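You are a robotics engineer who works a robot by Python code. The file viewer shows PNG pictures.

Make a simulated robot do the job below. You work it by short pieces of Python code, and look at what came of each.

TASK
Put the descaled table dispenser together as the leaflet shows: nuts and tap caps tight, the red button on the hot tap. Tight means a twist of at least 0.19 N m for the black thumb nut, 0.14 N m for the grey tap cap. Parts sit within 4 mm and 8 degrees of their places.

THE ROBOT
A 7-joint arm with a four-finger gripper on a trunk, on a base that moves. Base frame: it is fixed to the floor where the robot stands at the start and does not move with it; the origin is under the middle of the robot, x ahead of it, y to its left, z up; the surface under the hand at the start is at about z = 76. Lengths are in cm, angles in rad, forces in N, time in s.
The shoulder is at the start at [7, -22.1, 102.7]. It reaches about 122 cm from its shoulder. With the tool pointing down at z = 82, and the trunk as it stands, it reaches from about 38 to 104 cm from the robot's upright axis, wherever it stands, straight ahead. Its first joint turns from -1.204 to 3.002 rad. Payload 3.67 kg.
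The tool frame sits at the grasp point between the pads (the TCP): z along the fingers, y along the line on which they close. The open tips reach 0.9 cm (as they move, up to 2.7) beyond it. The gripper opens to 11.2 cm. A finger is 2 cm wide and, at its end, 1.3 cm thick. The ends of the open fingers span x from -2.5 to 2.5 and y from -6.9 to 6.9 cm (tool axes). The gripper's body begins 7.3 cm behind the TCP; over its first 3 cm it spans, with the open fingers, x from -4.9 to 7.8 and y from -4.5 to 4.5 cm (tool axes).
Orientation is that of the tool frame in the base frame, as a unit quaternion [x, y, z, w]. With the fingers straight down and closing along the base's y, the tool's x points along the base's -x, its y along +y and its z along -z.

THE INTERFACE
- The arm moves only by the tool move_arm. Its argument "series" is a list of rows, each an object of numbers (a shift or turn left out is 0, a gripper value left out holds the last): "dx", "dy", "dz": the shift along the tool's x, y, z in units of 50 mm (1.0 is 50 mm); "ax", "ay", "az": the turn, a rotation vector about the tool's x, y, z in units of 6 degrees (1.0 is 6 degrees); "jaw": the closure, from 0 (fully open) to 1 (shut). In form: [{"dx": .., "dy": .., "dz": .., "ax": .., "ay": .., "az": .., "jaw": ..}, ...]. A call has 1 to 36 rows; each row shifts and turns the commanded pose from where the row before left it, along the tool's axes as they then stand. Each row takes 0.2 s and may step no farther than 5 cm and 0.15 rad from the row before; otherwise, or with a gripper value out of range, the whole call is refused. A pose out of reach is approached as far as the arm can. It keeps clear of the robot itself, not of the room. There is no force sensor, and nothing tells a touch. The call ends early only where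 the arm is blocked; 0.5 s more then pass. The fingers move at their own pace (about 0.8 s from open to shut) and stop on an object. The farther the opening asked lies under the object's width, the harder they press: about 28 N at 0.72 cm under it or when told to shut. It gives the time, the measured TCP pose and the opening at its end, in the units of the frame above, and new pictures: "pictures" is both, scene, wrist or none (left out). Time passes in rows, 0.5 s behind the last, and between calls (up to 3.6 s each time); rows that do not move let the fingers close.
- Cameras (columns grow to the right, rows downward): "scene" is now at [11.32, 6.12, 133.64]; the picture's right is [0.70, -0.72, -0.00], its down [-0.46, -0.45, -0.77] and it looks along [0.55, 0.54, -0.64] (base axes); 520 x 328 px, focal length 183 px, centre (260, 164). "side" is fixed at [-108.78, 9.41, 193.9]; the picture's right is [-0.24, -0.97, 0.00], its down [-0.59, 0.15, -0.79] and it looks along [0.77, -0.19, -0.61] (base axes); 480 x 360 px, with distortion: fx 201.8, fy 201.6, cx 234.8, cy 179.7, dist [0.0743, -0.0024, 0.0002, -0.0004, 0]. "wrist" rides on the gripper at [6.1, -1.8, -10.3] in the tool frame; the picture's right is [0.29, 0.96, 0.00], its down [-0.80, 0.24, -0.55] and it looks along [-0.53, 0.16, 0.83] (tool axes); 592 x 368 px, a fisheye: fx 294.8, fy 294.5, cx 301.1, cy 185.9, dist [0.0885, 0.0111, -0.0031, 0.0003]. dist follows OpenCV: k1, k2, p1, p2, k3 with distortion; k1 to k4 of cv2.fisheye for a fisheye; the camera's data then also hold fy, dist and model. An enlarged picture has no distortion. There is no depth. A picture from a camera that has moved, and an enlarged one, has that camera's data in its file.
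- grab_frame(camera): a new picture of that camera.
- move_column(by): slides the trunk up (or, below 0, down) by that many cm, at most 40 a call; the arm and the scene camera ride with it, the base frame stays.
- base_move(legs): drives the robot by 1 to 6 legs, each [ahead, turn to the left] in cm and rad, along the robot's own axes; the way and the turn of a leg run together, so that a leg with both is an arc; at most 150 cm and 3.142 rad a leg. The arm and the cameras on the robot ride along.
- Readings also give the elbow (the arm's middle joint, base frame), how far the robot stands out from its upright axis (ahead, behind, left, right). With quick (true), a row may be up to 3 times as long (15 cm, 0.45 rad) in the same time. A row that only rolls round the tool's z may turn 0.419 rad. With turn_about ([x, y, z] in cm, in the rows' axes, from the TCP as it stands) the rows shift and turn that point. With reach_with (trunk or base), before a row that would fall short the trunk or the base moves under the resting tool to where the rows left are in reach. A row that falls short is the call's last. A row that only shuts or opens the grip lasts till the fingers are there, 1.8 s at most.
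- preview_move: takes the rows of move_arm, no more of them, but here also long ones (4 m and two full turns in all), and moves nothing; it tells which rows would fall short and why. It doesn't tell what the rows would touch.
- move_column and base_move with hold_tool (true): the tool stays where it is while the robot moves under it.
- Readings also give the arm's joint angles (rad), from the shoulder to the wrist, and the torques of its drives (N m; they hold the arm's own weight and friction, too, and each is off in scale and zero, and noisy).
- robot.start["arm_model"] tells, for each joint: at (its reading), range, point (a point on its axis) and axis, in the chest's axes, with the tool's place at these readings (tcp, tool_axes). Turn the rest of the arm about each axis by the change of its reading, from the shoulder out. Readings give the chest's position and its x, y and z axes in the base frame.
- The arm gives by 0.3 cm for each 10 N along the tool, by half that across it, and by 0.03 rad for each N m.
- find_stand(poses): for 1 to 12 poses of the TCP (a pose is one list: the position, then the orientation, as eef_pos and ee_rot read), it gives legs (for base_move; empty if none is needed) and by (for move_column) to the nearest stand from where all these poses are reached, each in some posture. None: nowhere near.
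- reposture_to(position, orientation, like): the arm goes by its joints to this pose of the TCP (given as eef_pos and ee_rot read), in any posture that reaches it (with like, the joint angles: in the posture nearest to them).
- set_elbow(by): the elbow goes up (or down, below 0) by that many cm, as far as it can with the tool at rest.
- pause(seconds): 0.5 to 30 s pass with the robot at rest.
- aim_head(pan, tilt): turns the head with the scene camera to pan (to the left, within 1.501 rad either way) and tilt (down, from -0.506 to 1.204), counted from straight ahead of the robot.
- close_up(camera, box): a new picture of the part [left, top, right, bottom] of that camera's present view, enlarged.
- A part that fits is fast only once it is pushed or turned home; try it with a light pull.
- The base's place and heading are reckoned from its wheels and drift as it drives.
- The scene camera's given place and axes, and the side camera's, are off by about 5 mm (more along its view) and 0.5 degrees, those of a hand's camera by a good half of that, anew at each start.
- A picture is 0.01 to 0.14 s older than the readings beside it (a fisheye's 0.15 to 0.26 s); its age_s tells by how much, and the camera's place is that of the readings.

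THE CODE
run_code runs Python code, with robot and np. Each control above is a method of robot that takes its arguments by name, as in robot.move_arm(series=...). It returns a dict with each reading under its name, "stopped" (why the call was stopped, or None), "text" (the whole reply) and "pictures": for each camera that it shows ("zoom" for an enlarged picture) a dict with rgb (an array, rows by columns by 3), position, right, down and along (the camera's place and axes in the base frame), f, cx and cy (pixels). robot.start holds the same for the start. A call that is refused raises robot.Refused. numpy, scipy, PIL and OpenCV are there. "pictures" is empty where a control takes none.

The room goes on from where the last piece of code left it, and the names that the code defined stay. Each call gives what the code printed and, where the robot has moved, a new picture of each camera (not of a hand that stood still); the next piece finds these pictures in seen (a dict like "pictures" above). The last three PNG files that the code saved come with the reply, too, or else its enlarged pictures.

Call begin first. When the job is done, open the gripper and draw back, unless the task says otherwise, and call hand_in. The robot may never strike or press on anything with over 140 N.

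Request:
begin()

```text
The code runs in /workdir/runs/start0.
time: 0.0
eef_pos: [56.44, 12.86, 109.47]
ee_rot: [0.0, 1.0, 0.0, 0.0]
gripper_width: 11.18
joint angles: [2.882, -0.089, 0.66, 1.817, -0.103, -1.066, 0.709]
joint torques: [31.33, 14.72, 3.29, -15.23, 0.02, -0.33, 0.03]
elbow: [22.74, -15.16, 152.02]
trunk travel left (down, up): [-47.5, 36.5]
robot x, y, heading: [0.05, -0.07, 0.001]
stands out: [63.3, 28.0, 30.0, 30.0]
chest position: [0.0, -0.05, 102.73]
chest axes: [[1.0, 0.0, -0.0001], [0.0, 1.0, 0.0001], [0.0001, -0.0001, 1.0]]
head pan, tilt: [0.771, 0.693]
at 0 s; pictures: scene, wrist, side
```

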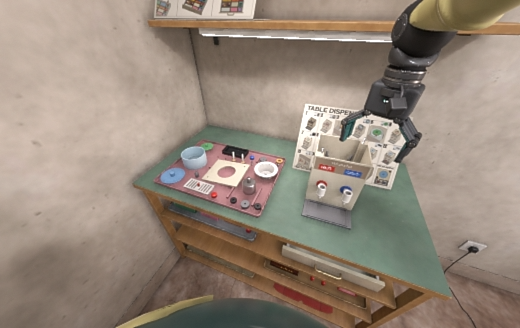

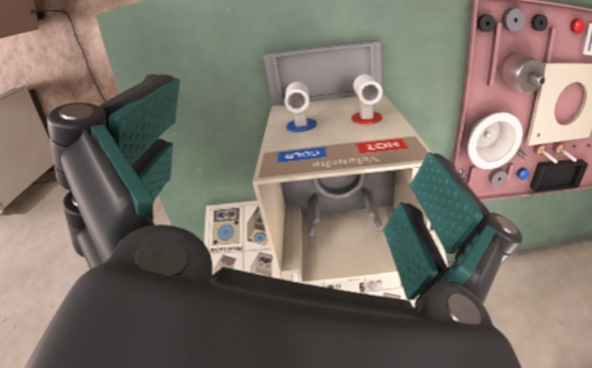

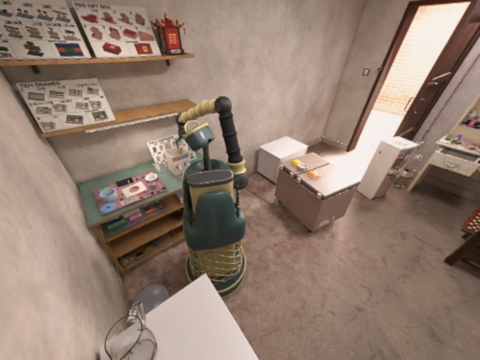

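```python
import time
print(robot.start.keys())
print(robot.start['arm_model'])
for k,v in robot.start['pictures'].items():
    print(k,{a:b for a,b in v.items() if a!='rgb'})
r=robot.close_up(camera='scene',box=[290,95,410,195])
r=robot.close_up(camera='scene',box=[150,135,295,225])
print(r['text'])
```

```text
dict_keys(['stopped', 'text', 'time', 'eef_pos', 'ee_rot', 'gripper_width', 'joint angles', 'joint torques', 'elbow', 'trunk travel left (down, up)', 'robot x, y, heading', 'stands out', 'chest position', 'chest axes', 'head pan, tilt', 'pictures', 'arm_model'])
{'at': [2.88189, -0.08901, 0.65973, 1.81706, -0.10228, -1.06709, 0.7086], 'range': [[-1.15192, 2.96706], [-0.40143, 2.56563], [-2.56563, 2.56563], [0.03491, 2.51327], [-2.86234, 2.86234], [-2.00713, 2.00713], [-3.00197, 3.00197]], 'point': [[6.99, -13.61, 0.01], [6.99, -22.14, 0.01], [10.97, -20.75, 15.03], [23.02, -15.28, 49.14], [34.8, -5.66, 44.91], [56.5, 12.96, 29.16], [56.51, 12.96, 23.66]], 'axis': [[0.0, -1.0, 0.0001], [0.9665, 0.0, -0.2566], [0.2556, 0.089, 0.9627], [-0.6104, 0.7871, 0.0893], [0.6648, 0.5703, -0.4825], [0.6512, -0.7589, 0.0002], [0.0003, 0.0, -1.0]], 'slides': [False, False, False, False, False, False, False], 'tcp': [56.51, 12.96, 7.01], 'tool_axes': [[-1.0, -0.0006, -0.0003], [-0.0006, 1.0, 0.0], [0.0003, 0.0, -1.0]]}
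scene {'position': array([ 11.32,   6.12, 133.64]), 'right': array([ 6.973e-01, -7.168e-01, -2.000e-04]), 'down': array([-0.4577, -0.4451, -0.7697]), 'along': array([ 0.5516,  0.5368, -0.6384]), 'f': 183.3, 'cx': 260.0, 'cy': 164.0, 'age_s': 0.017}
wrist {'position': array([ 50.47,  11.12, 119.97]), 'right': array([-2.908e-01,  9.567e-01, -4.000e-04]), 'down': array([0.7959, 0.2422, 0.555 ]), 'along': array([ 0.5311,  0.1611, -0.8319]), 'f': 294.8, 'cx': 301.1, 'cy': 185.9, 'fy': 294.5, 'dist': array([ 0.0885,  0.0111, -0.0031,  0.0003]), 'model': 'fisheye', 'age_s': 0.23}
side {'position': array([-108.78,    9.41,  193.9 ]), 'right': array([-0.2408, -0.9706,  0.    ]), 'down': array([-0.589 ,  0.1461, -0.7948]), 'along': array([ 0.7714, -0.1914, -0.6069]), 'f': 201.8, 'cx': 234.8, 'cy': 179.7, 'fy': 201.6, 'dist': array([ 0.0743, -0.0024,  0.0002, -0.0004,  0.    ]), 'model': 'radial', 'age_s': 0.083}
3.59 times; it has an f, cx and cy of its own
at 0 s; pictures: 002_zoom.png, 003_zoom.png
```

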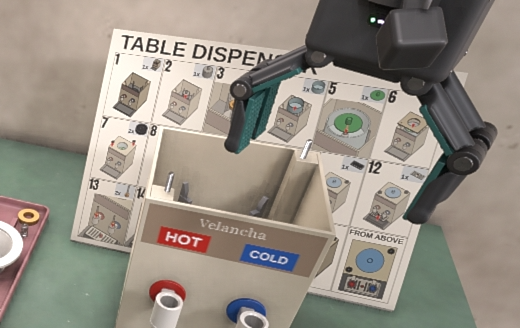

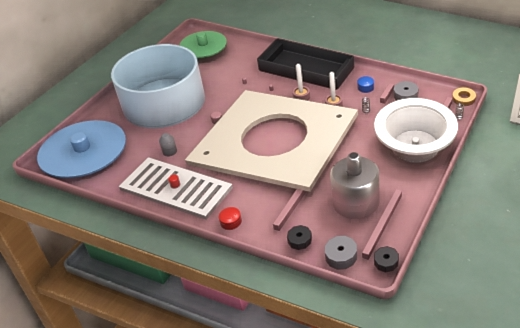

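```python
import numpy as np, cv2
from scipy.spatial.transform import Rotation as Rot
from PIL import Image
np.set_printoptions(precision=3,suppress=True,linewidth=160)
ST={'r':robot.start}
def upd(r):
    if 'eef_pos' in r: ST['r']=r
    return r
def pose():
    r=ST['r']; return np.array(r['eef_pos'],float), Rot.from_quat(r['ee_rot'])
def ray(p,u,v):
    x=(u-p['cx'])/p['f']; y=(v-p['cy'])/p.get('fy',p['f'])
    m=p.get('model')
    if m=='fisheye':
        q=cv2.fisheye.undistortPoints(np.array([[[x,y]]],float),np.eye(3),np.array(p['dist'],float))[0,0]; x,y=q
    elif m=='radial':
        q=cv2.undistortPoints(np.array([[[x,y]]],float),np.eye(3),np.array(p['dist'],float))[0,0]; x,y=q
    d=np.array(p['right'])*x+np.array(p['down'])*y+np.array(p['along'])
    return np.array(p['position'],float), d/np.linalg.norm(d)
def hit(p,u,v,z):
    o,d=ray(p,u,v); return o+d*(z-o[2])/d[2]
def proj(p,P):
    P=np.atleast_2d(np.array(P,float))-np.array(p['position'])
    c=np.stack([P@np.array(p['right']),P@np.array(p['down']),P@np.array(p['along'])],1)
    if p.get('model')=='fisheye':
        r=np.hypot(c[:,0],c[:,1]); th=np.arctan2(r,c[:,2]); k=p['dist']
        td=th*(1+k[0]*th**2+k[1]*th**4+k[2]*th**6+k[3]*th**8)
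        x=c[:,0]/np.maximum(r,1e-9)*td; y=c[:,1]/np.maximum(r,1e-9)*td
    else:
        x=c[:,0]/c[:,2]; y=c[:,1]/c[:,2]
    return np.stack([p['cx']+p['f']*x,p['cy']+p.get('fy',p['f'])*y],1)
def tri(obs):
    A=np.zeros((3,3));b=np.zeros(3);rs=[]
    for p,u,v in obs:
        o,d=ray(p,u,v);M=np.eye(3)-np.outer(d,d);A+=M;b+=M@o;rs.append((o,M))
    X=np.linalg.solve(A,b)
    return X,np.array([np.linalg.norm(M@(X-o)) for o,M in rs])
def save(img,name,s=1):
    im=Image.fromarray(np.asarray(img).astype(np.uint8))
    if s!=1: im=im.resize((int(im.width*s),int(im.height*s)),Image.BICUBIC)
    im.save(name)
def zoom(cam,box,name=None,s=2):
    r=robot.close_up(camera=cam,box=[float(b) for b in box]); p=r['pictures']['zoom']
    if name: save(p['rgb'],name,s)
    return p
sc=robot.start['pictures']['scene']
for n,(u,v) in dict(trayFL=(154,181),trayFR=(258,216),trayBR=(285,158),trayBL=(203,141),dispFL=(302,214),dispFR=(351,228),leafL=(292,166),leafR=(391,190),tabFL=(133,183),tabFR=(450,295)).items():
    print(n,hit(sc,u,v,76))
z=zoom('scene',[285,100,345,140],'a.png')
z=zoom('wrist',[190,170,330,290],'b.png')
```

```text
trayFL [19.922 80.034 76.   ]
trayFR [39.183 34.266 76.   ]
trayBR [73.514 48.756 76.   ]
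trayBL [53.047 92.89  76.   ]
dispFL [51.168 23.183 76.   ]
dispFR [58.205  7.742 76.   ]
leafL [70.876 42.371 76.   ]
leafR [87.253  3.143 76.   ]
tabFL [13.008 85.374 76.   ]
tabFR [ 57.254 -19.304  76.   ]
at 0 s; pictures: a.png, b.png
```

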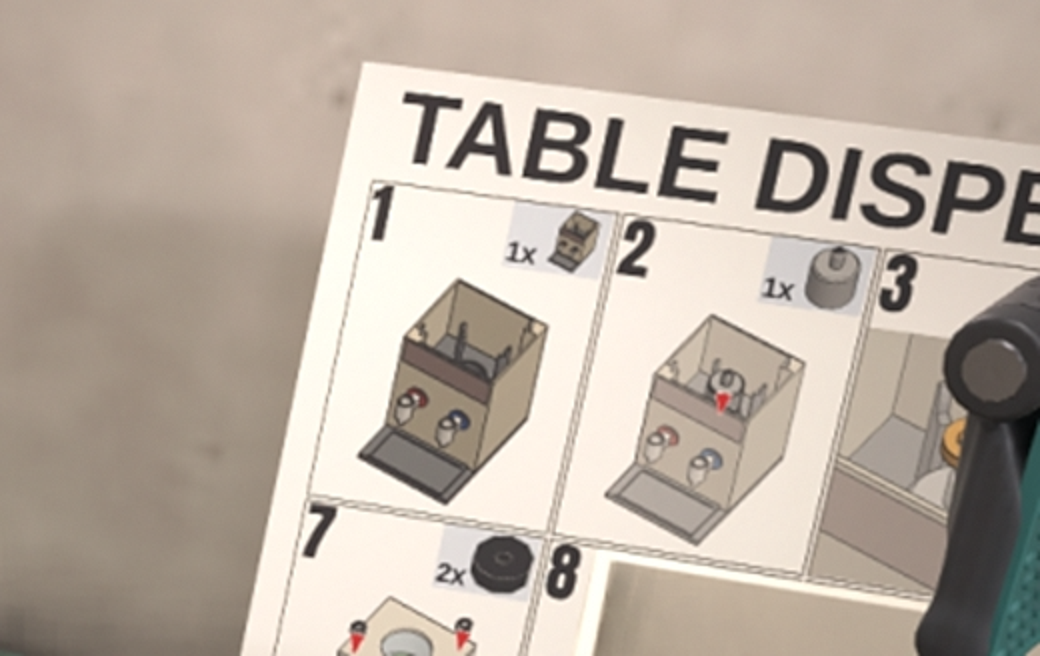

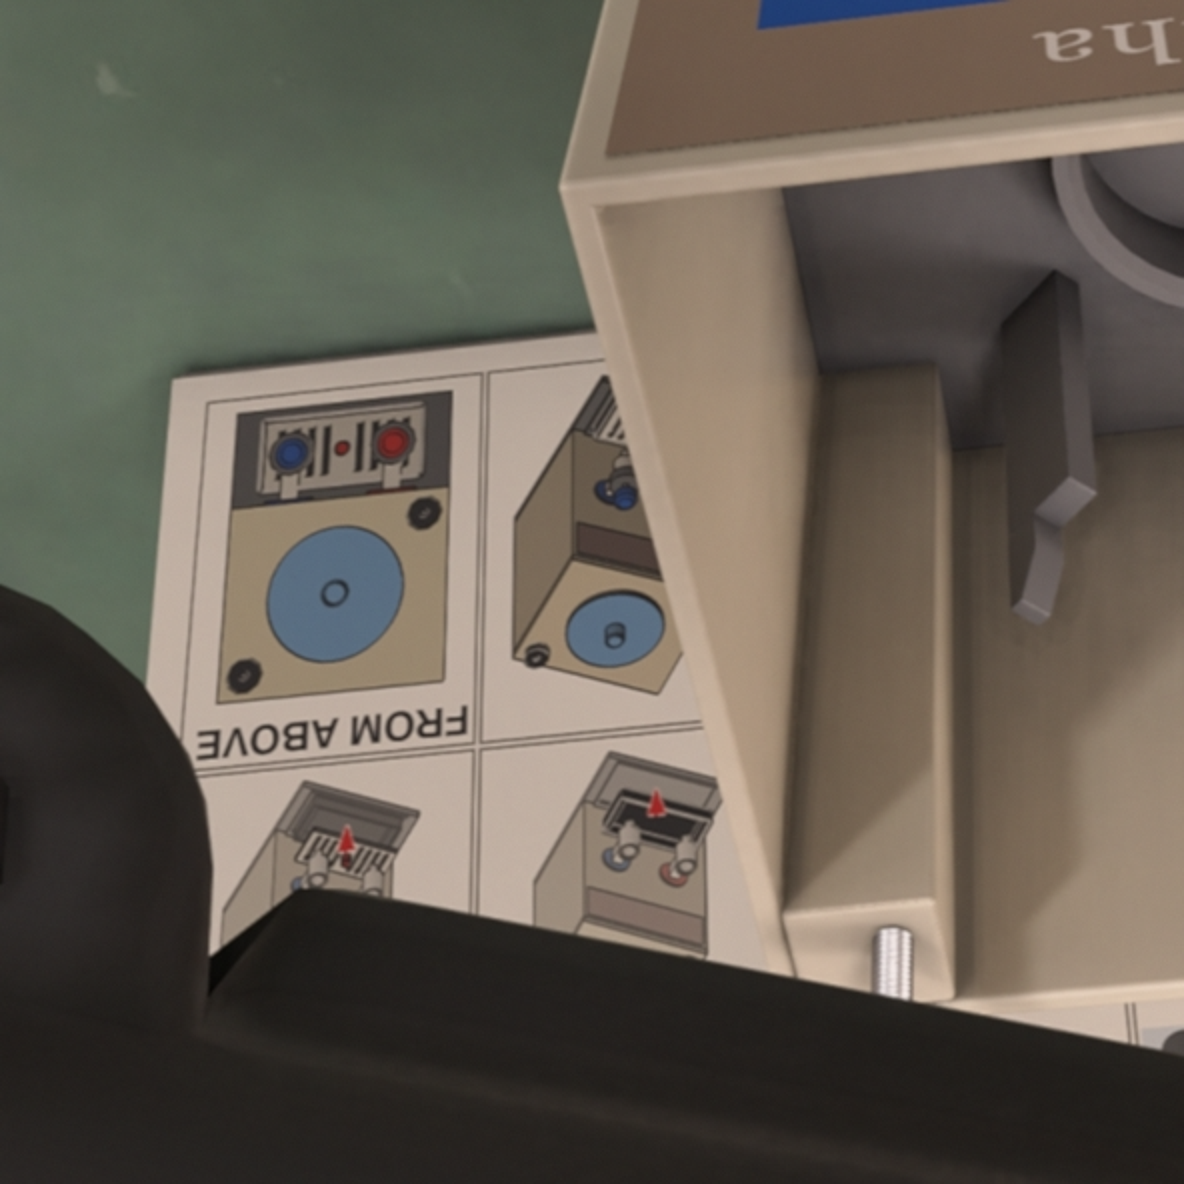

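```python
print(hit(sc,208,125,76),hit(sc,405,163,76))
z1=zoom('side',[10,70,250,250],'a.png')
z2=zoom('scene',[130,0,330,126],'b.png')
```

```text
[ 66.117 107.517  76.   ] [111.787   3.594  76.   ]
at 0 s; pictures: a.png, b.png
```

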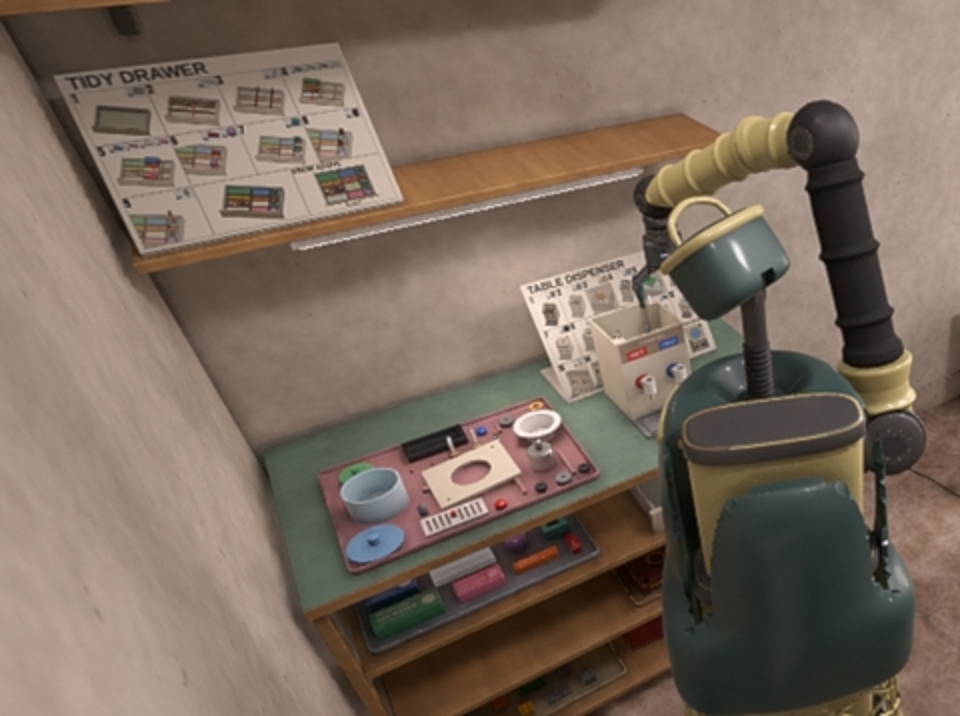

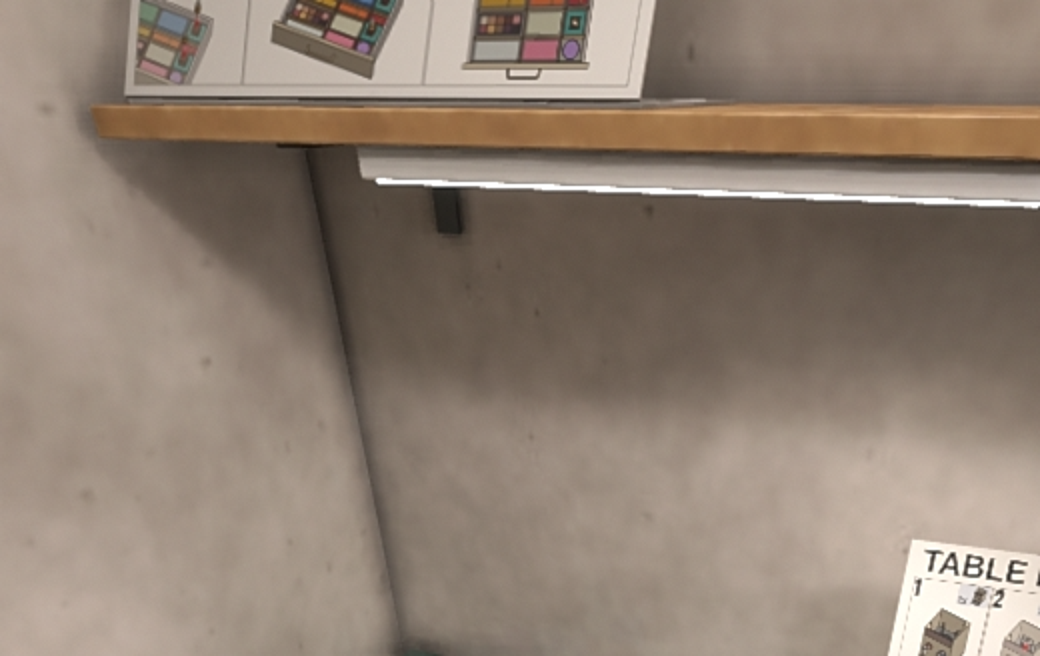

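```python
print('shelf corner',tri([(z1,133/2,265/2),(z2,92/2,106/2)]))
print('lamp left',tri([(z1,294/2,248/2),(z2,376/2,182/2)]))
print('leaflet TL',tri([(z1,519/2,284/2),(z2,911/2,541/2)]))
print('table BL',tri([(z1,263/2,455/2),(z2,405/2,648/2)]))
print('table FL',tri([(z1,306/2,612/2),(sc,133,183)]))
```

```text
shelf corner (array([ 46.217, 101.033, 131.672]), array([0.617, 0.617]))
lamp left (array([ 57.088,  80.704, 127.605]), array([0.758, 0.758]))
leaflet TL (array([ 86.138,  49.124, 101.636]), array([1.025, 1.025]))
table BL (array([ 67.677, 110.211,  75.247]), array([0.468, 0.468]))
table FL (array([13.225, 86.321, 75.917]), array([0.53, 0.53]))
at 0 s; pictures: none, as the robot has not moved
```

```python
TH=np.radians(23.5)
E1=np.array([np.cos(TH),np.sin(TH),0]);E2=np.array([-np.sin(TH),np.cos(TH),0]);EZ=np.array([0,0,1.])
def T2B(d,l,z): return d*E1+l*E2+z*EZ
def B2T(P): P=np.array(P); return np.array([P@E1,P@E2,P[2]])
def mkR(zaxis,xaxis):
    z=np.array(zaxis,float);z/=np.linalg.norm(z);x=np.array(xaxis,float);x=x-z*(x@z);x/=np.linalg.norm(x)
    return Rot.from_matrix(np.stack([x,np.cross(z,x),z],1))
def down(yaw_deg):
    # yaw of the direction the camera looks toward (=-tool x), from E1, to the left
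    a=TH+np.radians(yaw_deg); return mkR([0,0,-1],[-np.cos(a),-np.sin(a),0])
def rows_to(p0,R0,p1,R1,step=3.0,astep=0.13,jaw=None,rv=None):
    p0=np.array(p0,float);p1=np.array(p1,float)
    if rv is None: rv=(R0.inv()*R1).as_rotvec()
    n=int(max(1,np.ceil(np.linalg.norm(p1-p0)/step),np.ceil(np.linalg.norm(rv)/astep)))
    rows=[];R=R0
    for i in range(n):
        d=R.inv().apply((p1-p0)/n)/5; a=rv/n/np.radians(6)
        row=dict(dx=float(d[0]),dy=float(d[1]),dz=float(d[2]),ax=float(a[0]),ay=float(a[1]),az=float(a[2]))
        if jaw is not None: row['jaw']=float(jaw)
        rows.append(row); R=R*Rot.from_rotvec(rv/n)
    return rows
def show(r=None):
    r=r or ST['r']; p=np.array(r['eef_pos']);R=Rot.from_quat(r['ee_rot'])
    print('t',r['time'],'tcp',p,'T',B2T(p),'z',R.apply([0,0,1]),'w',r['gripper_width'],'q',np.array(r['joint angles']),'stop',r['stopped'])
def run(rows,pictures=None,**kw):
    r=None
    for i in range(0,len(rows),36):
        a=dict(series=rows[i:i+36],**kw)
        if pictures and i+36>=len(rows): a['pictures']=pictures
        r=upd(robot.move_arm(**a))
        if r['stopped']: print('STOPPED',r['stopped']); break
    return r
wr=robot.start['pictures']['wrist']
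print('disp top FL',B2T(tri([(sc,311,162),(wr,421,165)])[0]),'FR',B2T(tri([(sc,368,171),(wr,254,181)])[0]))
p0,R0=pose()
t=np.radians(40)
Rl=mkR(E1*np.sin(t)-EZ*np.cos(t),E1)
pl=T2B(72,-6,108)
rows=rows_to(p0,R0,p0+[0,0,0],down(90))+rows_to(p0,down(90),p0,down(180))+rows_to(p0,down(180),pl,Rl)
print(len(rows))
print(robot.preview_move(series=rows[:36])['text'])
```

```text
disp top FL [68.5    2.095 91.127] FR [ 67.011 -16.498  93.652]
35
every row is in reach
at 0 s; pictures: scene, wrist, side
```

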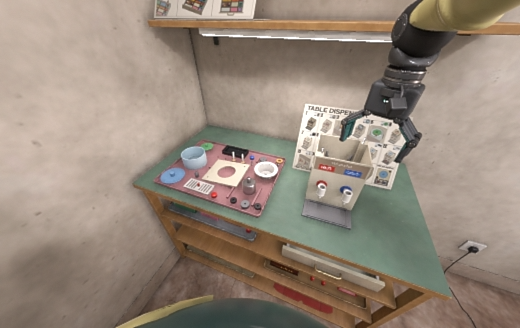

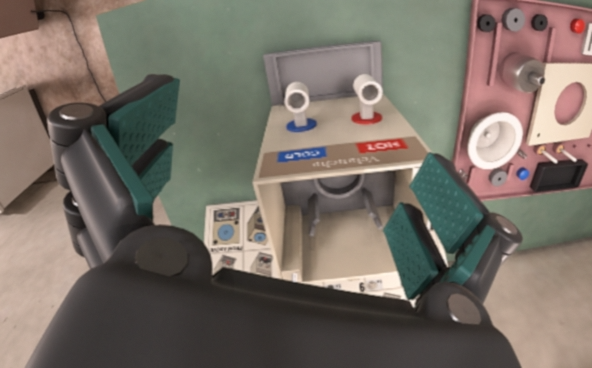

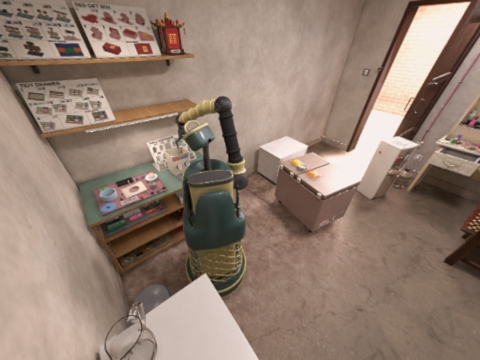

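```python
r=run(rows); show()
print('target',pl, (pose()[1].inv()*Rl).as_rotvec())
```

```text
t 7.5 tcp [ 68.42  23.26 108.22] T [ 72.02   -5.952 108.22 ] z [ 0.584  0.251 -0.772] w 11.18 q [ 2.297  0.183  1.265  1.829 -1.588 -1.016 -1.826] stop None
target [ 68.421  23.208 108.   ] [0.002 0.009 0.004]
at 8 s; pictures: scene, wrist, side
```

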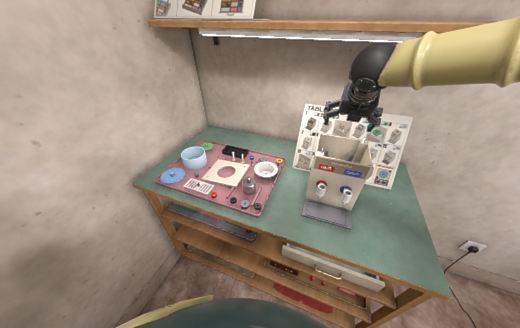

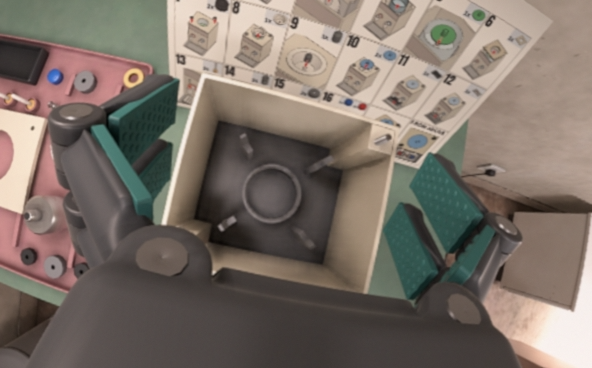

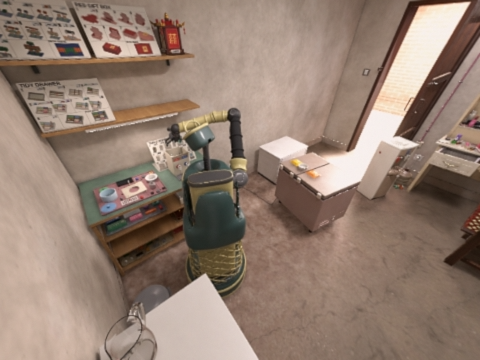

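```python
PICS={}
PICS['in1']=zoom('wrist',[150,60,410,300],'a.png',1.7)
PICS['w1']=seen['wrist']; PICS['s1']=seen['scene']
def goto(p1,R1=None,step=3.0,astep=0.13,jaw=None,pictures=None,**kw):
    p0,R0=pose()
    if R1 is None: R1=R0
    return run(rows_to(p0,R0,p1,R1,step,astep,jaw),pictures,**kw)
t=np.radians(58)
Rl=mkR(E1*np.sin(t)-EZ*np.cos(t),E1)
goto(T2B(87,-6,108),Rl); show()
```

```text
t 9.0 tcp [ 82.29  29.17 108.16] T [ 87.096  -6.062 108.16 ] z [ 0.781  0.336 -0.526] w 11.18 q [ 2.194  0.07   1.175  1.607 -2.019 -0.846 -1.644] stop None
at 9 s; pictures: scene, wrist, side, a.png
```

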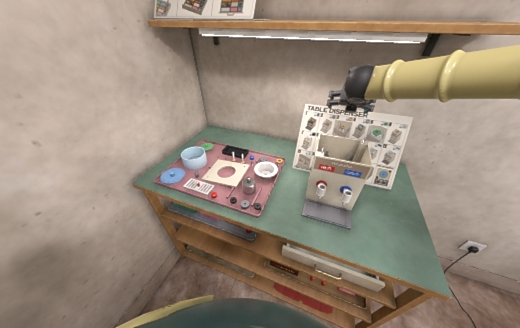

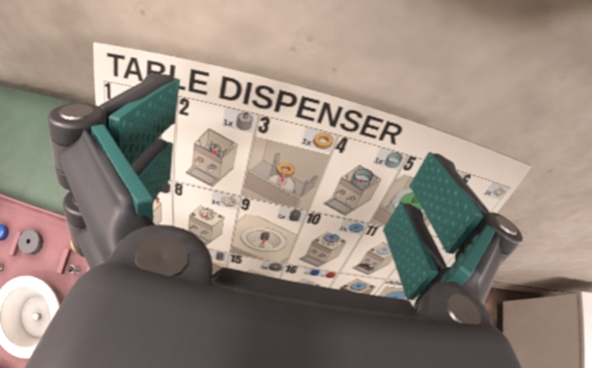

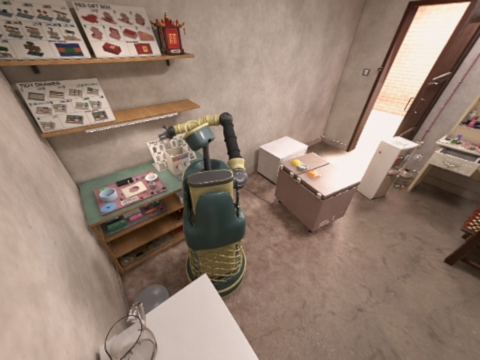

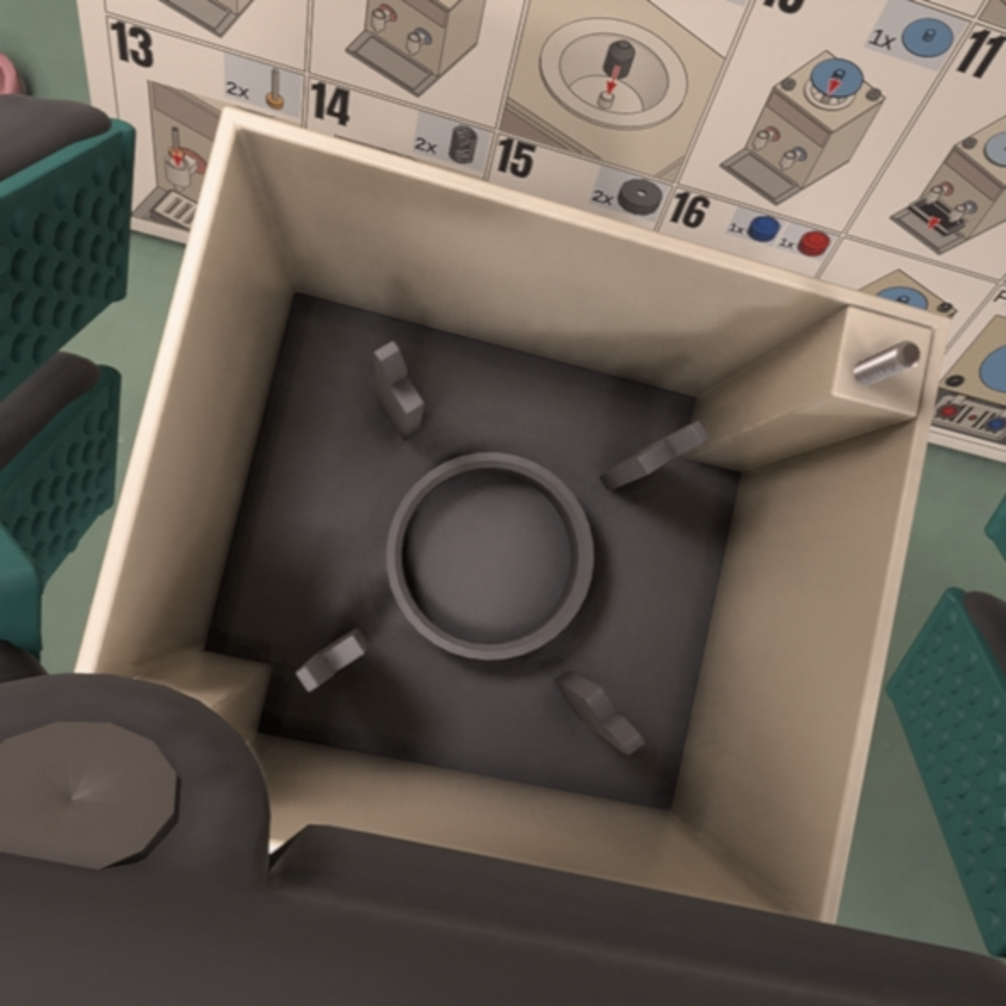

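```python
zoom('wrist',[170,90,345,205],'a.png',2)
zoom('wrist',[165,175,345,285],'b.png',2)
zoom('scene',[352,112,412,152],'c.png',2)
```

```text
at 9 s; pictures: a.png, b.png, c.png
```

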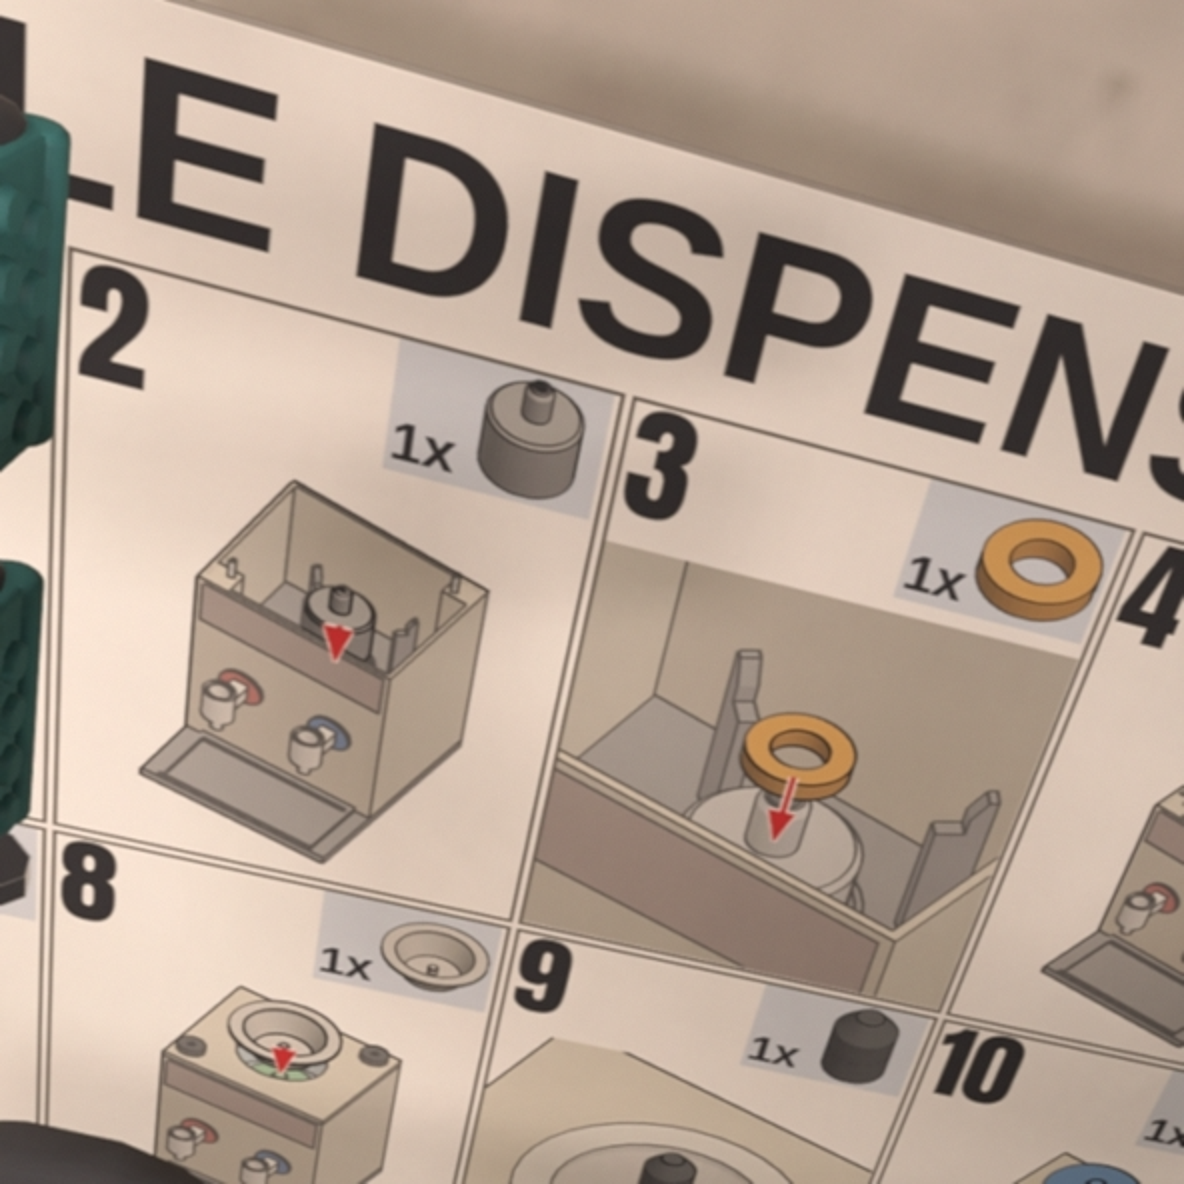

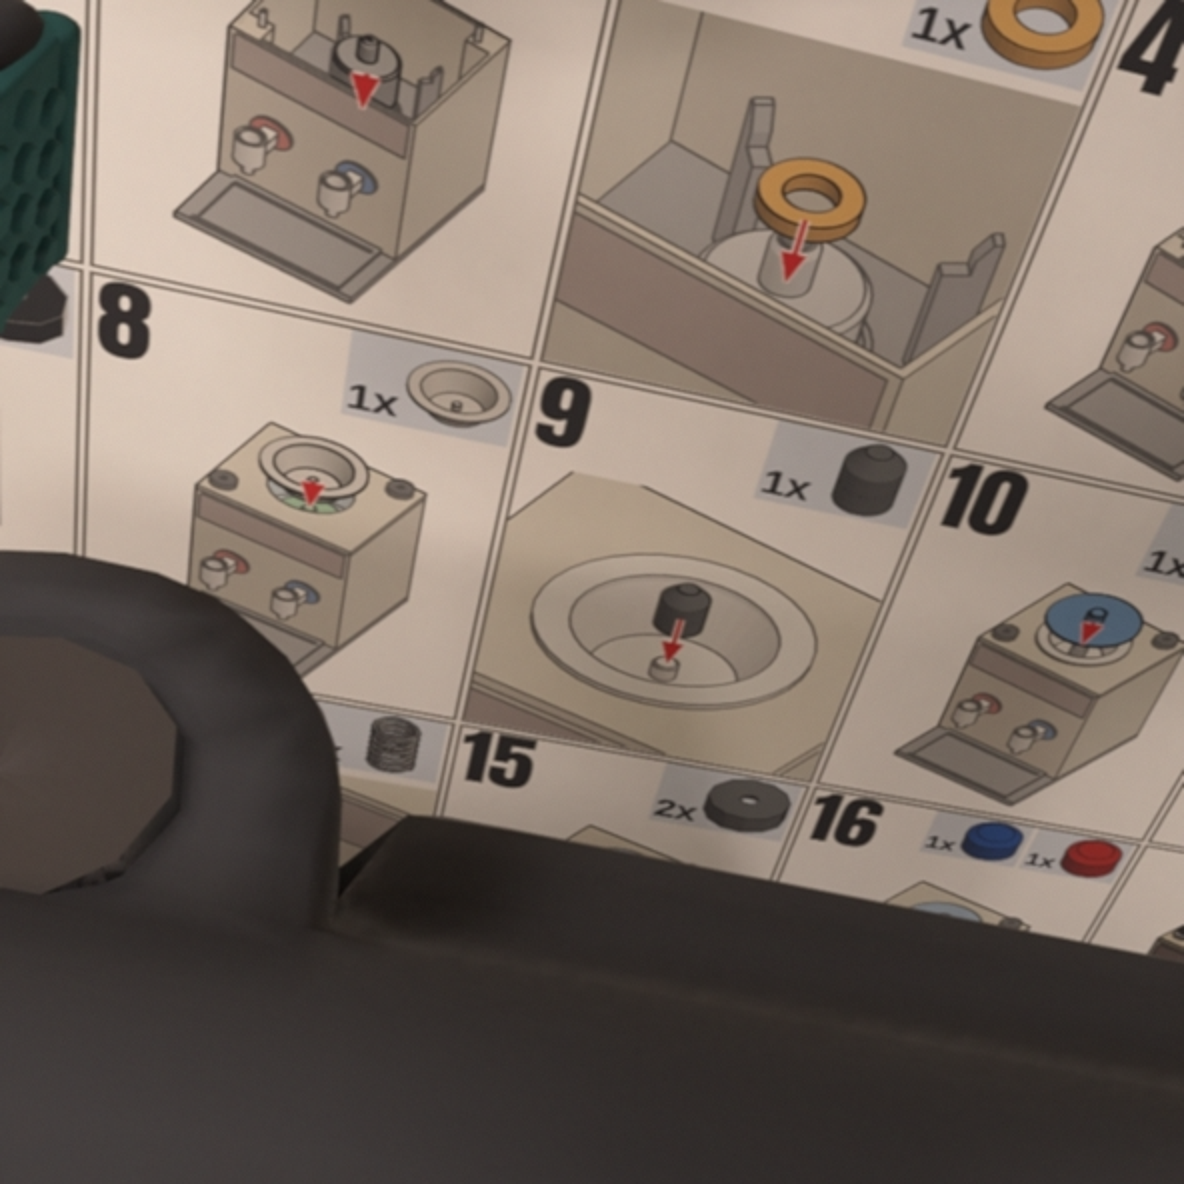

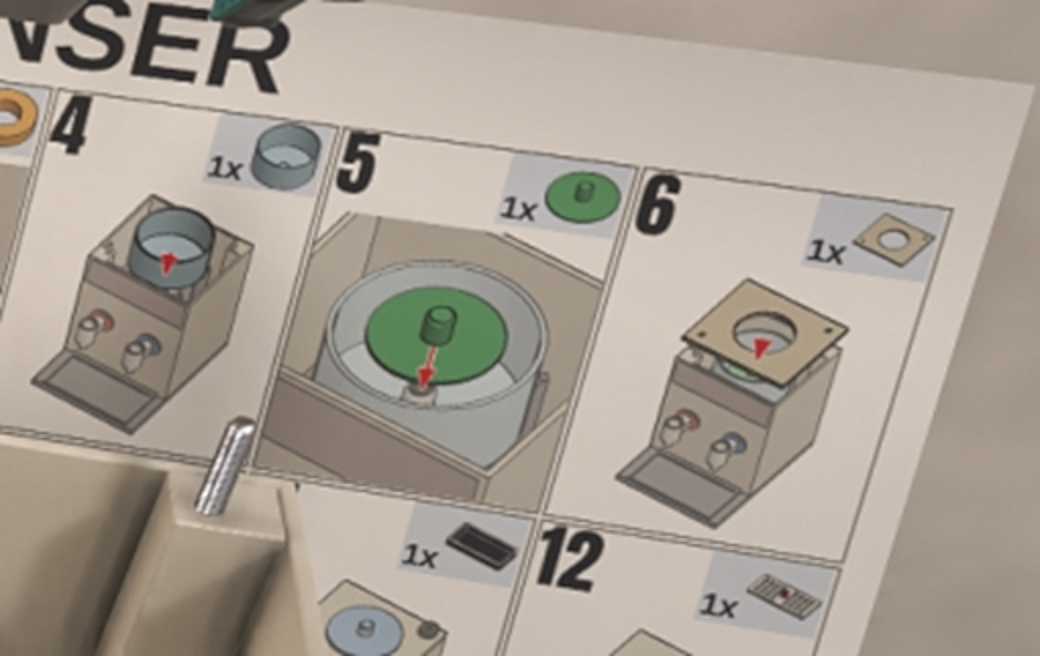

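```python
t=np.radians(36)
Rl=mkR(E1*np.sin(t)-EZ*np.cos(t),E1)
goto(T2B(84,-4,103),Rl); show()
```

```text
t 10.1 tcp [ 78.7   29.75 102.99] T [ 84.035  -4.099 102.99 ] z [ 0.539  0.238 -0.808] w 11.18 q [ 2.152  0.026  1.222  1.51  -1.532 -0.981 -2.012] stop None
at 10 s; pictures: scene, wrist, side
```

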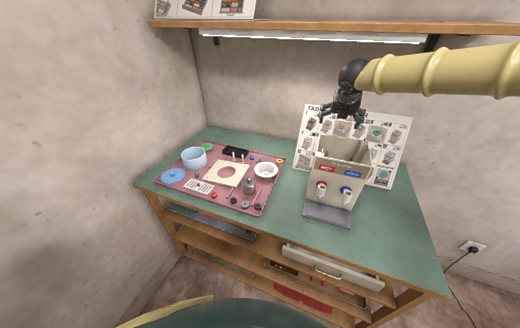

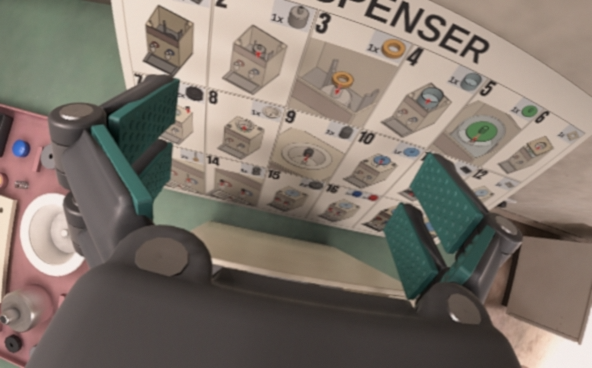

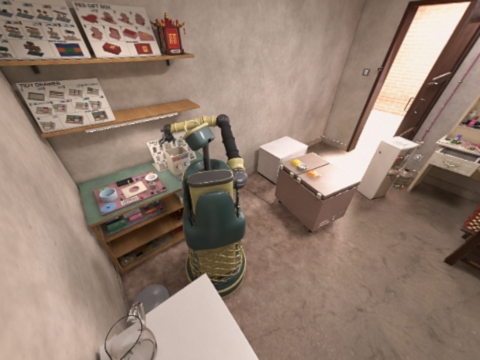

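```python
a=zoom('wrist',[165,140,275,215]);save(a['rgb'][120:500],'a.png',2)
a=zoom('wrist',[260,160,385,240]);save(a['rgb'][100:500],'b.png',2)
a=zoom('scene',[290,125,350,172],'c.png',2)
```

```text
at 10 s; pictures: a.png, b.png, c.png
```

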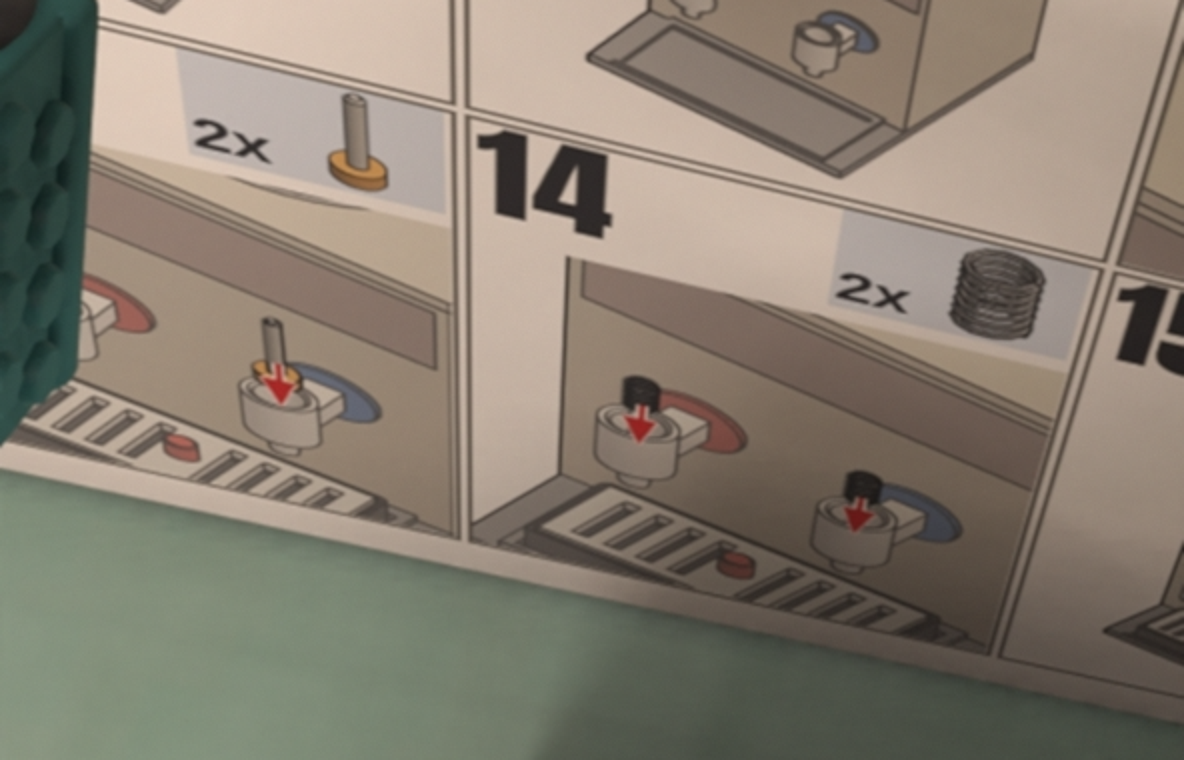

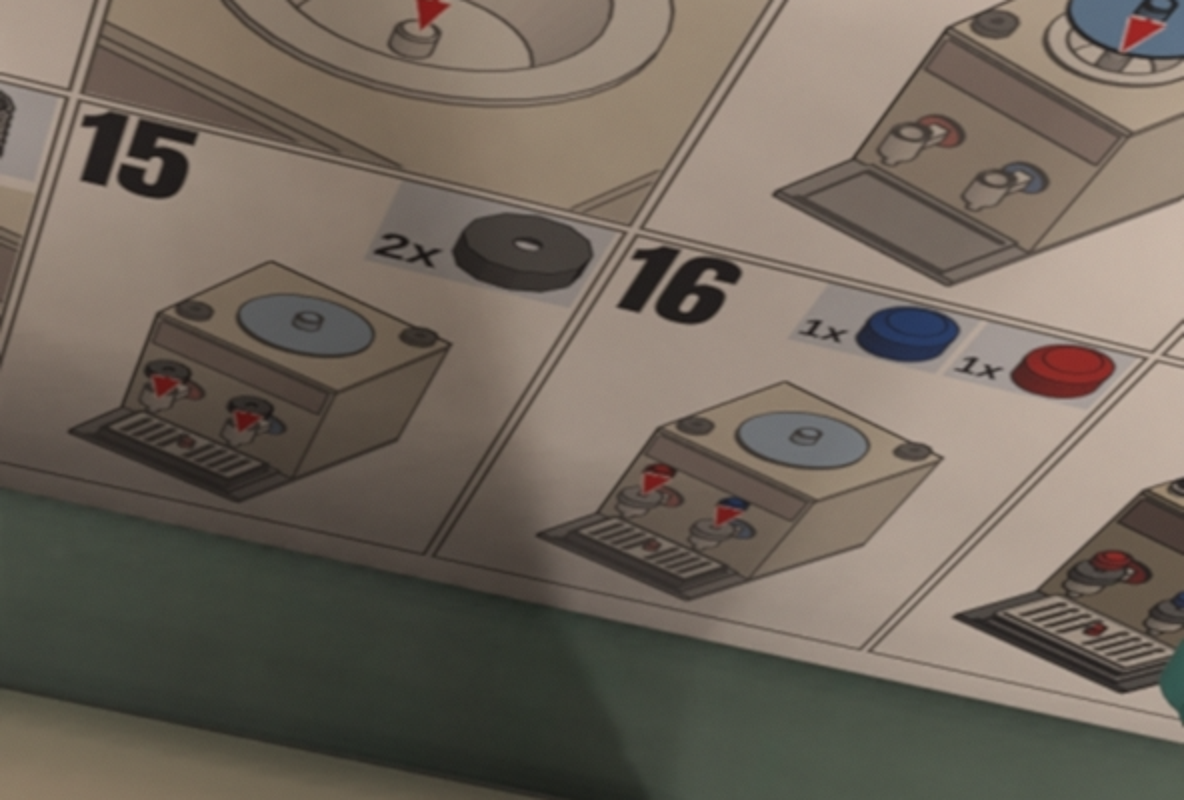

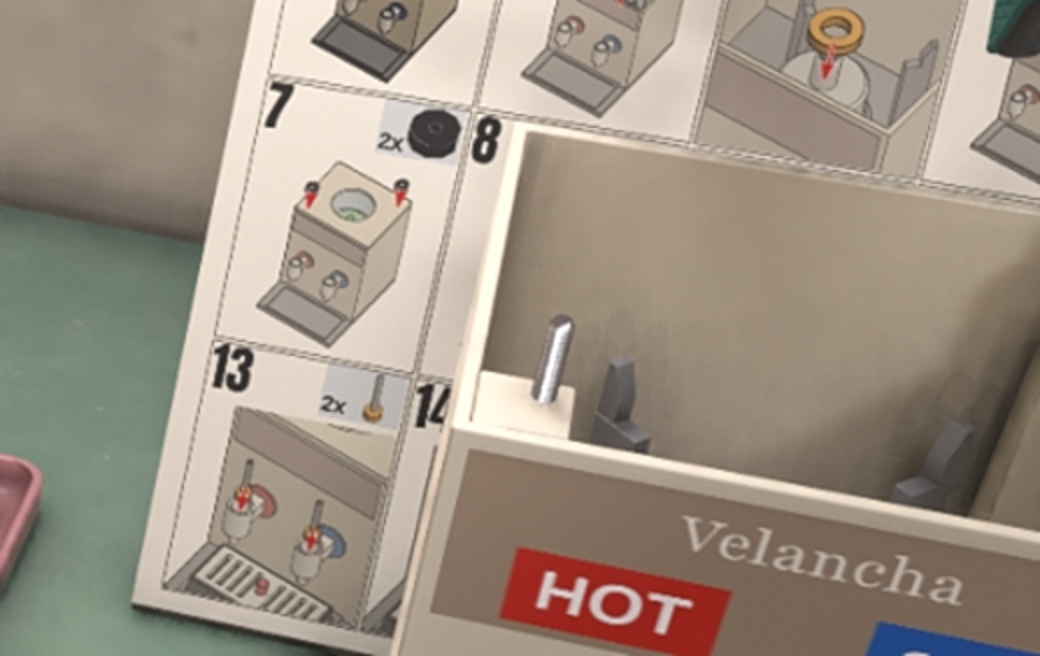

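```python
goto(T2B(66,-4,110),Rl)
goto(T2B(52,-4,112),down(170)); show()
p0,R0=pose()
run(rows_to(p0,R0,p0,down(85))+rows_to(p0,down(85),p0,down(0))); show()
r=upd(robot.aim_head(pan=1.5,tilt=1.0))
zoom('side',[90,220,270,360],'a.png',2)
```

```text
t 13.8 tcp [ 49.34  17.05 112.  ] T [ 52.046  -4.038 112.   ] z [ 0.006  0.001 -1.   ] w 11.18 q [ 2.335  0.237  1.442  1.866 -0.843 -1.44  -1.85 ] stop None
t 19.0 tcp [ 49.2   17.04 112.03] T [ 51.914  -3.992 112.03 ] z [-0.005  0.003 -1.   ] w 11.18 q [ 2.77   0.073  0.984  1.861 -0.374 -1.155  0.689] stop None
at 20 s; pictures: scene, wrist, side, a.png
```

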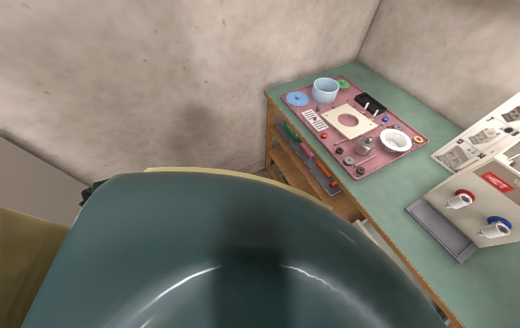

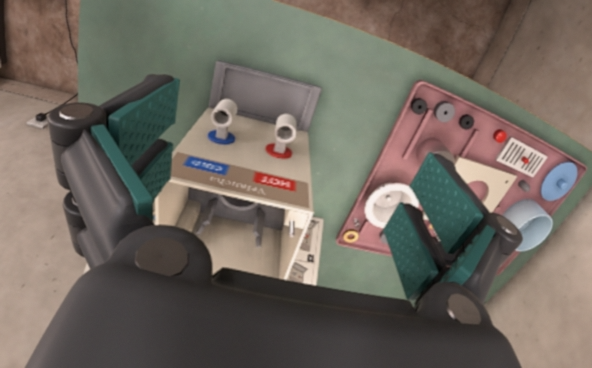

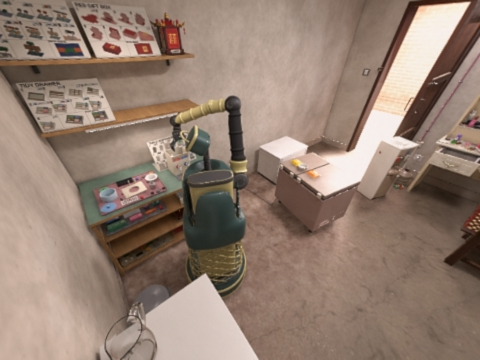

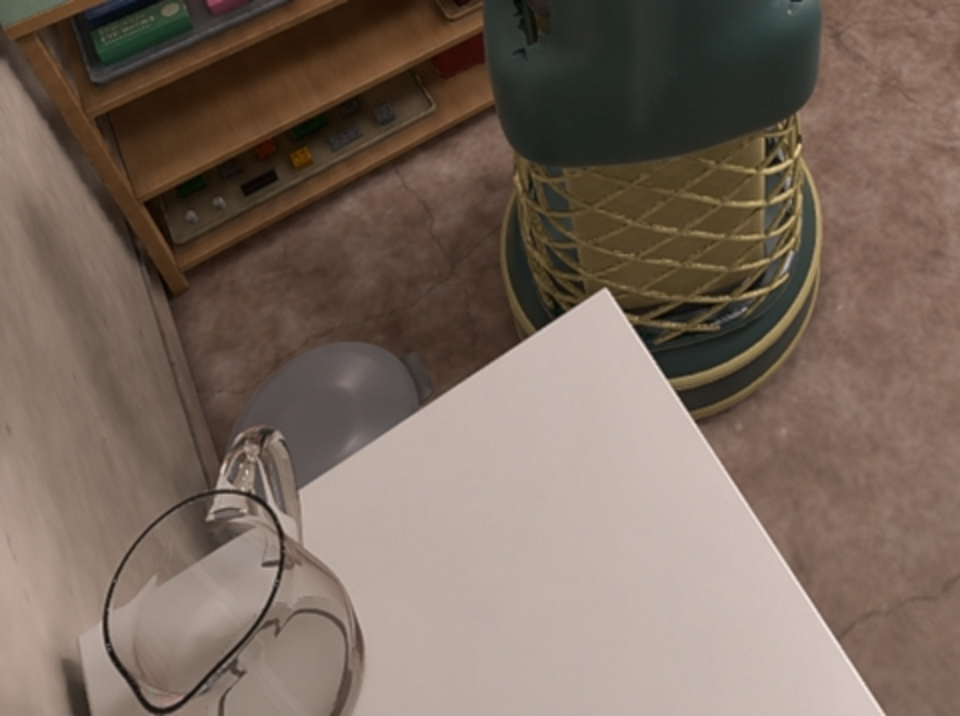

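```python
zs=zoom('side',[90,220,270,360])
for z in (0,30,45): print('bin',z,B2T(hit(zs,428/2,380/2,z)),B2T(hit(zs,345/2,343/2,z)),B2T(hit(zs,410/2,385/2,z)))
for z in (75,90,110,130): print('cab',z,B2T(hit(zs,604/2,289/2,z)),B2T(hit(zs,80/2,638/2,z)))
print('leg',B2T(hit(zs,180/2,293/2,0)),'wall',B2T(hit(zs,218/2,465/2,0)))
for n,(u,v) in dict(green=(206,147),tank=(195,165),lid=(173,176),pin=(197,177),grille=(199,186),plate=(226,172)).items():
    print(n,B2T(hit(sc,u,v,77)))
poses=[list(hit(sc,u,v,77)+[0,0,h])+list(down(y).as_quat()) for (u,v) in [(206,147),(195,165),(173,176)] for h,y in ((0,0),(22,0))]
print(robot.find_stand(poses=poses)['text'])
```

```text
bin 0 [ 8.199 44.373  0.   ] [22.978 53.355  0.   ] [ 9.29  47.152  0.   ]
bin 30 [-7.923 45.553 30.   ] [ 4.569 53.146 30.   ] [-7.001 47.903 30.   ]
bin 45 [-15.985  46.144  45.   ] [-4.635 53.042 45.   ] [-15.147  48.279  45.   ]
cab 75 [-34.828  27.569  75.   ] [-34.151  81.064  75.   ]
cab 90 [-42.546  30.652  90.   ] [-41.954  77.398  90.   ]
cab 110 [-52.836  34.762 110.   ] [-52.359  72.51  110.   ]
cab 130 [-63.127  38.873 130.   ] [-62.763  67.622 130.   ]
leg [50.105 73.932  0.   ] wall [16.339 76.809  0.   ]
green [79.866 57.925 77.   ]
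tank [64.94  54.236 77.   ]
lid [55.008 58.794 77.   ]
pin [58.269 48.33  77.   ]
grille [53.945 44.237 77.   ]
plate [65.776 37.848 77.   ]
legs: [[0.0, 1.107], [16.77, 0.0], [0.0, -0.059]]
by: 0.0
at 20 s; pictures: scene, wrist, side, 029_zoom.png
```

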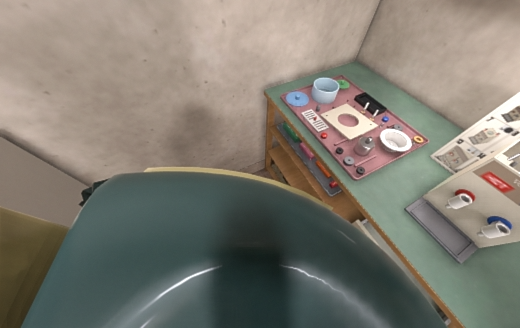

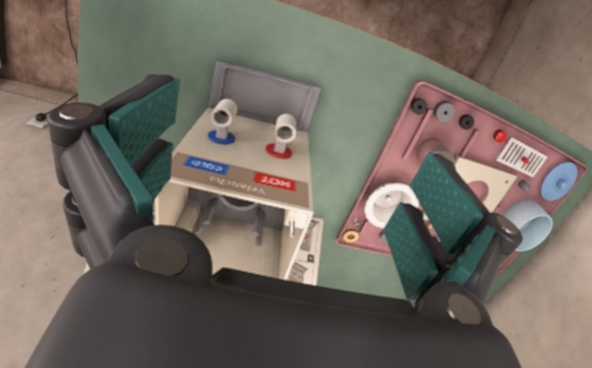

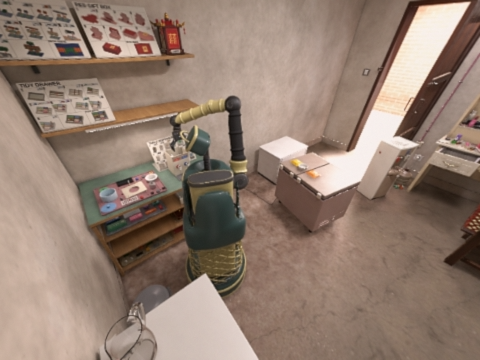

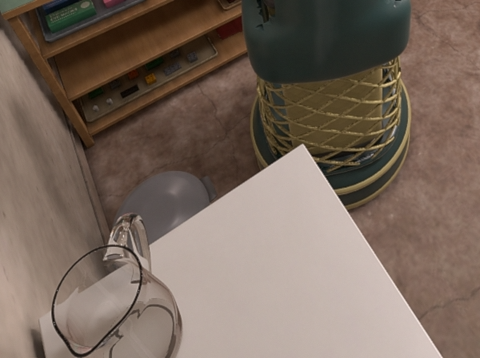

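```python
for z in (72,68,64): print(z,B2T(hit(sc,283,246,z)),B2T(hit(sc,384,284,z)),B2T(hit(sc,328,275,z-4)))
r=upd(robot.aim_head(pan=0.3,tilt=1.1))
```

```text
72 [44.001  4.486 72.   ] [ 43.476 -26.321  72.   ] [ 41.906 -11.461  68.   ]
68 [46.024  4.705 68.   ] [ 45.466 -28.101  68.   ] [ 43.679 -12.226  64.   ]
64 [48.047  4.925 64.   ] [ 47.455 -29.88   64.   ] [ 45.451 -12.991  60.   ]
at 22 s; pictures: scene, wrist, side
```

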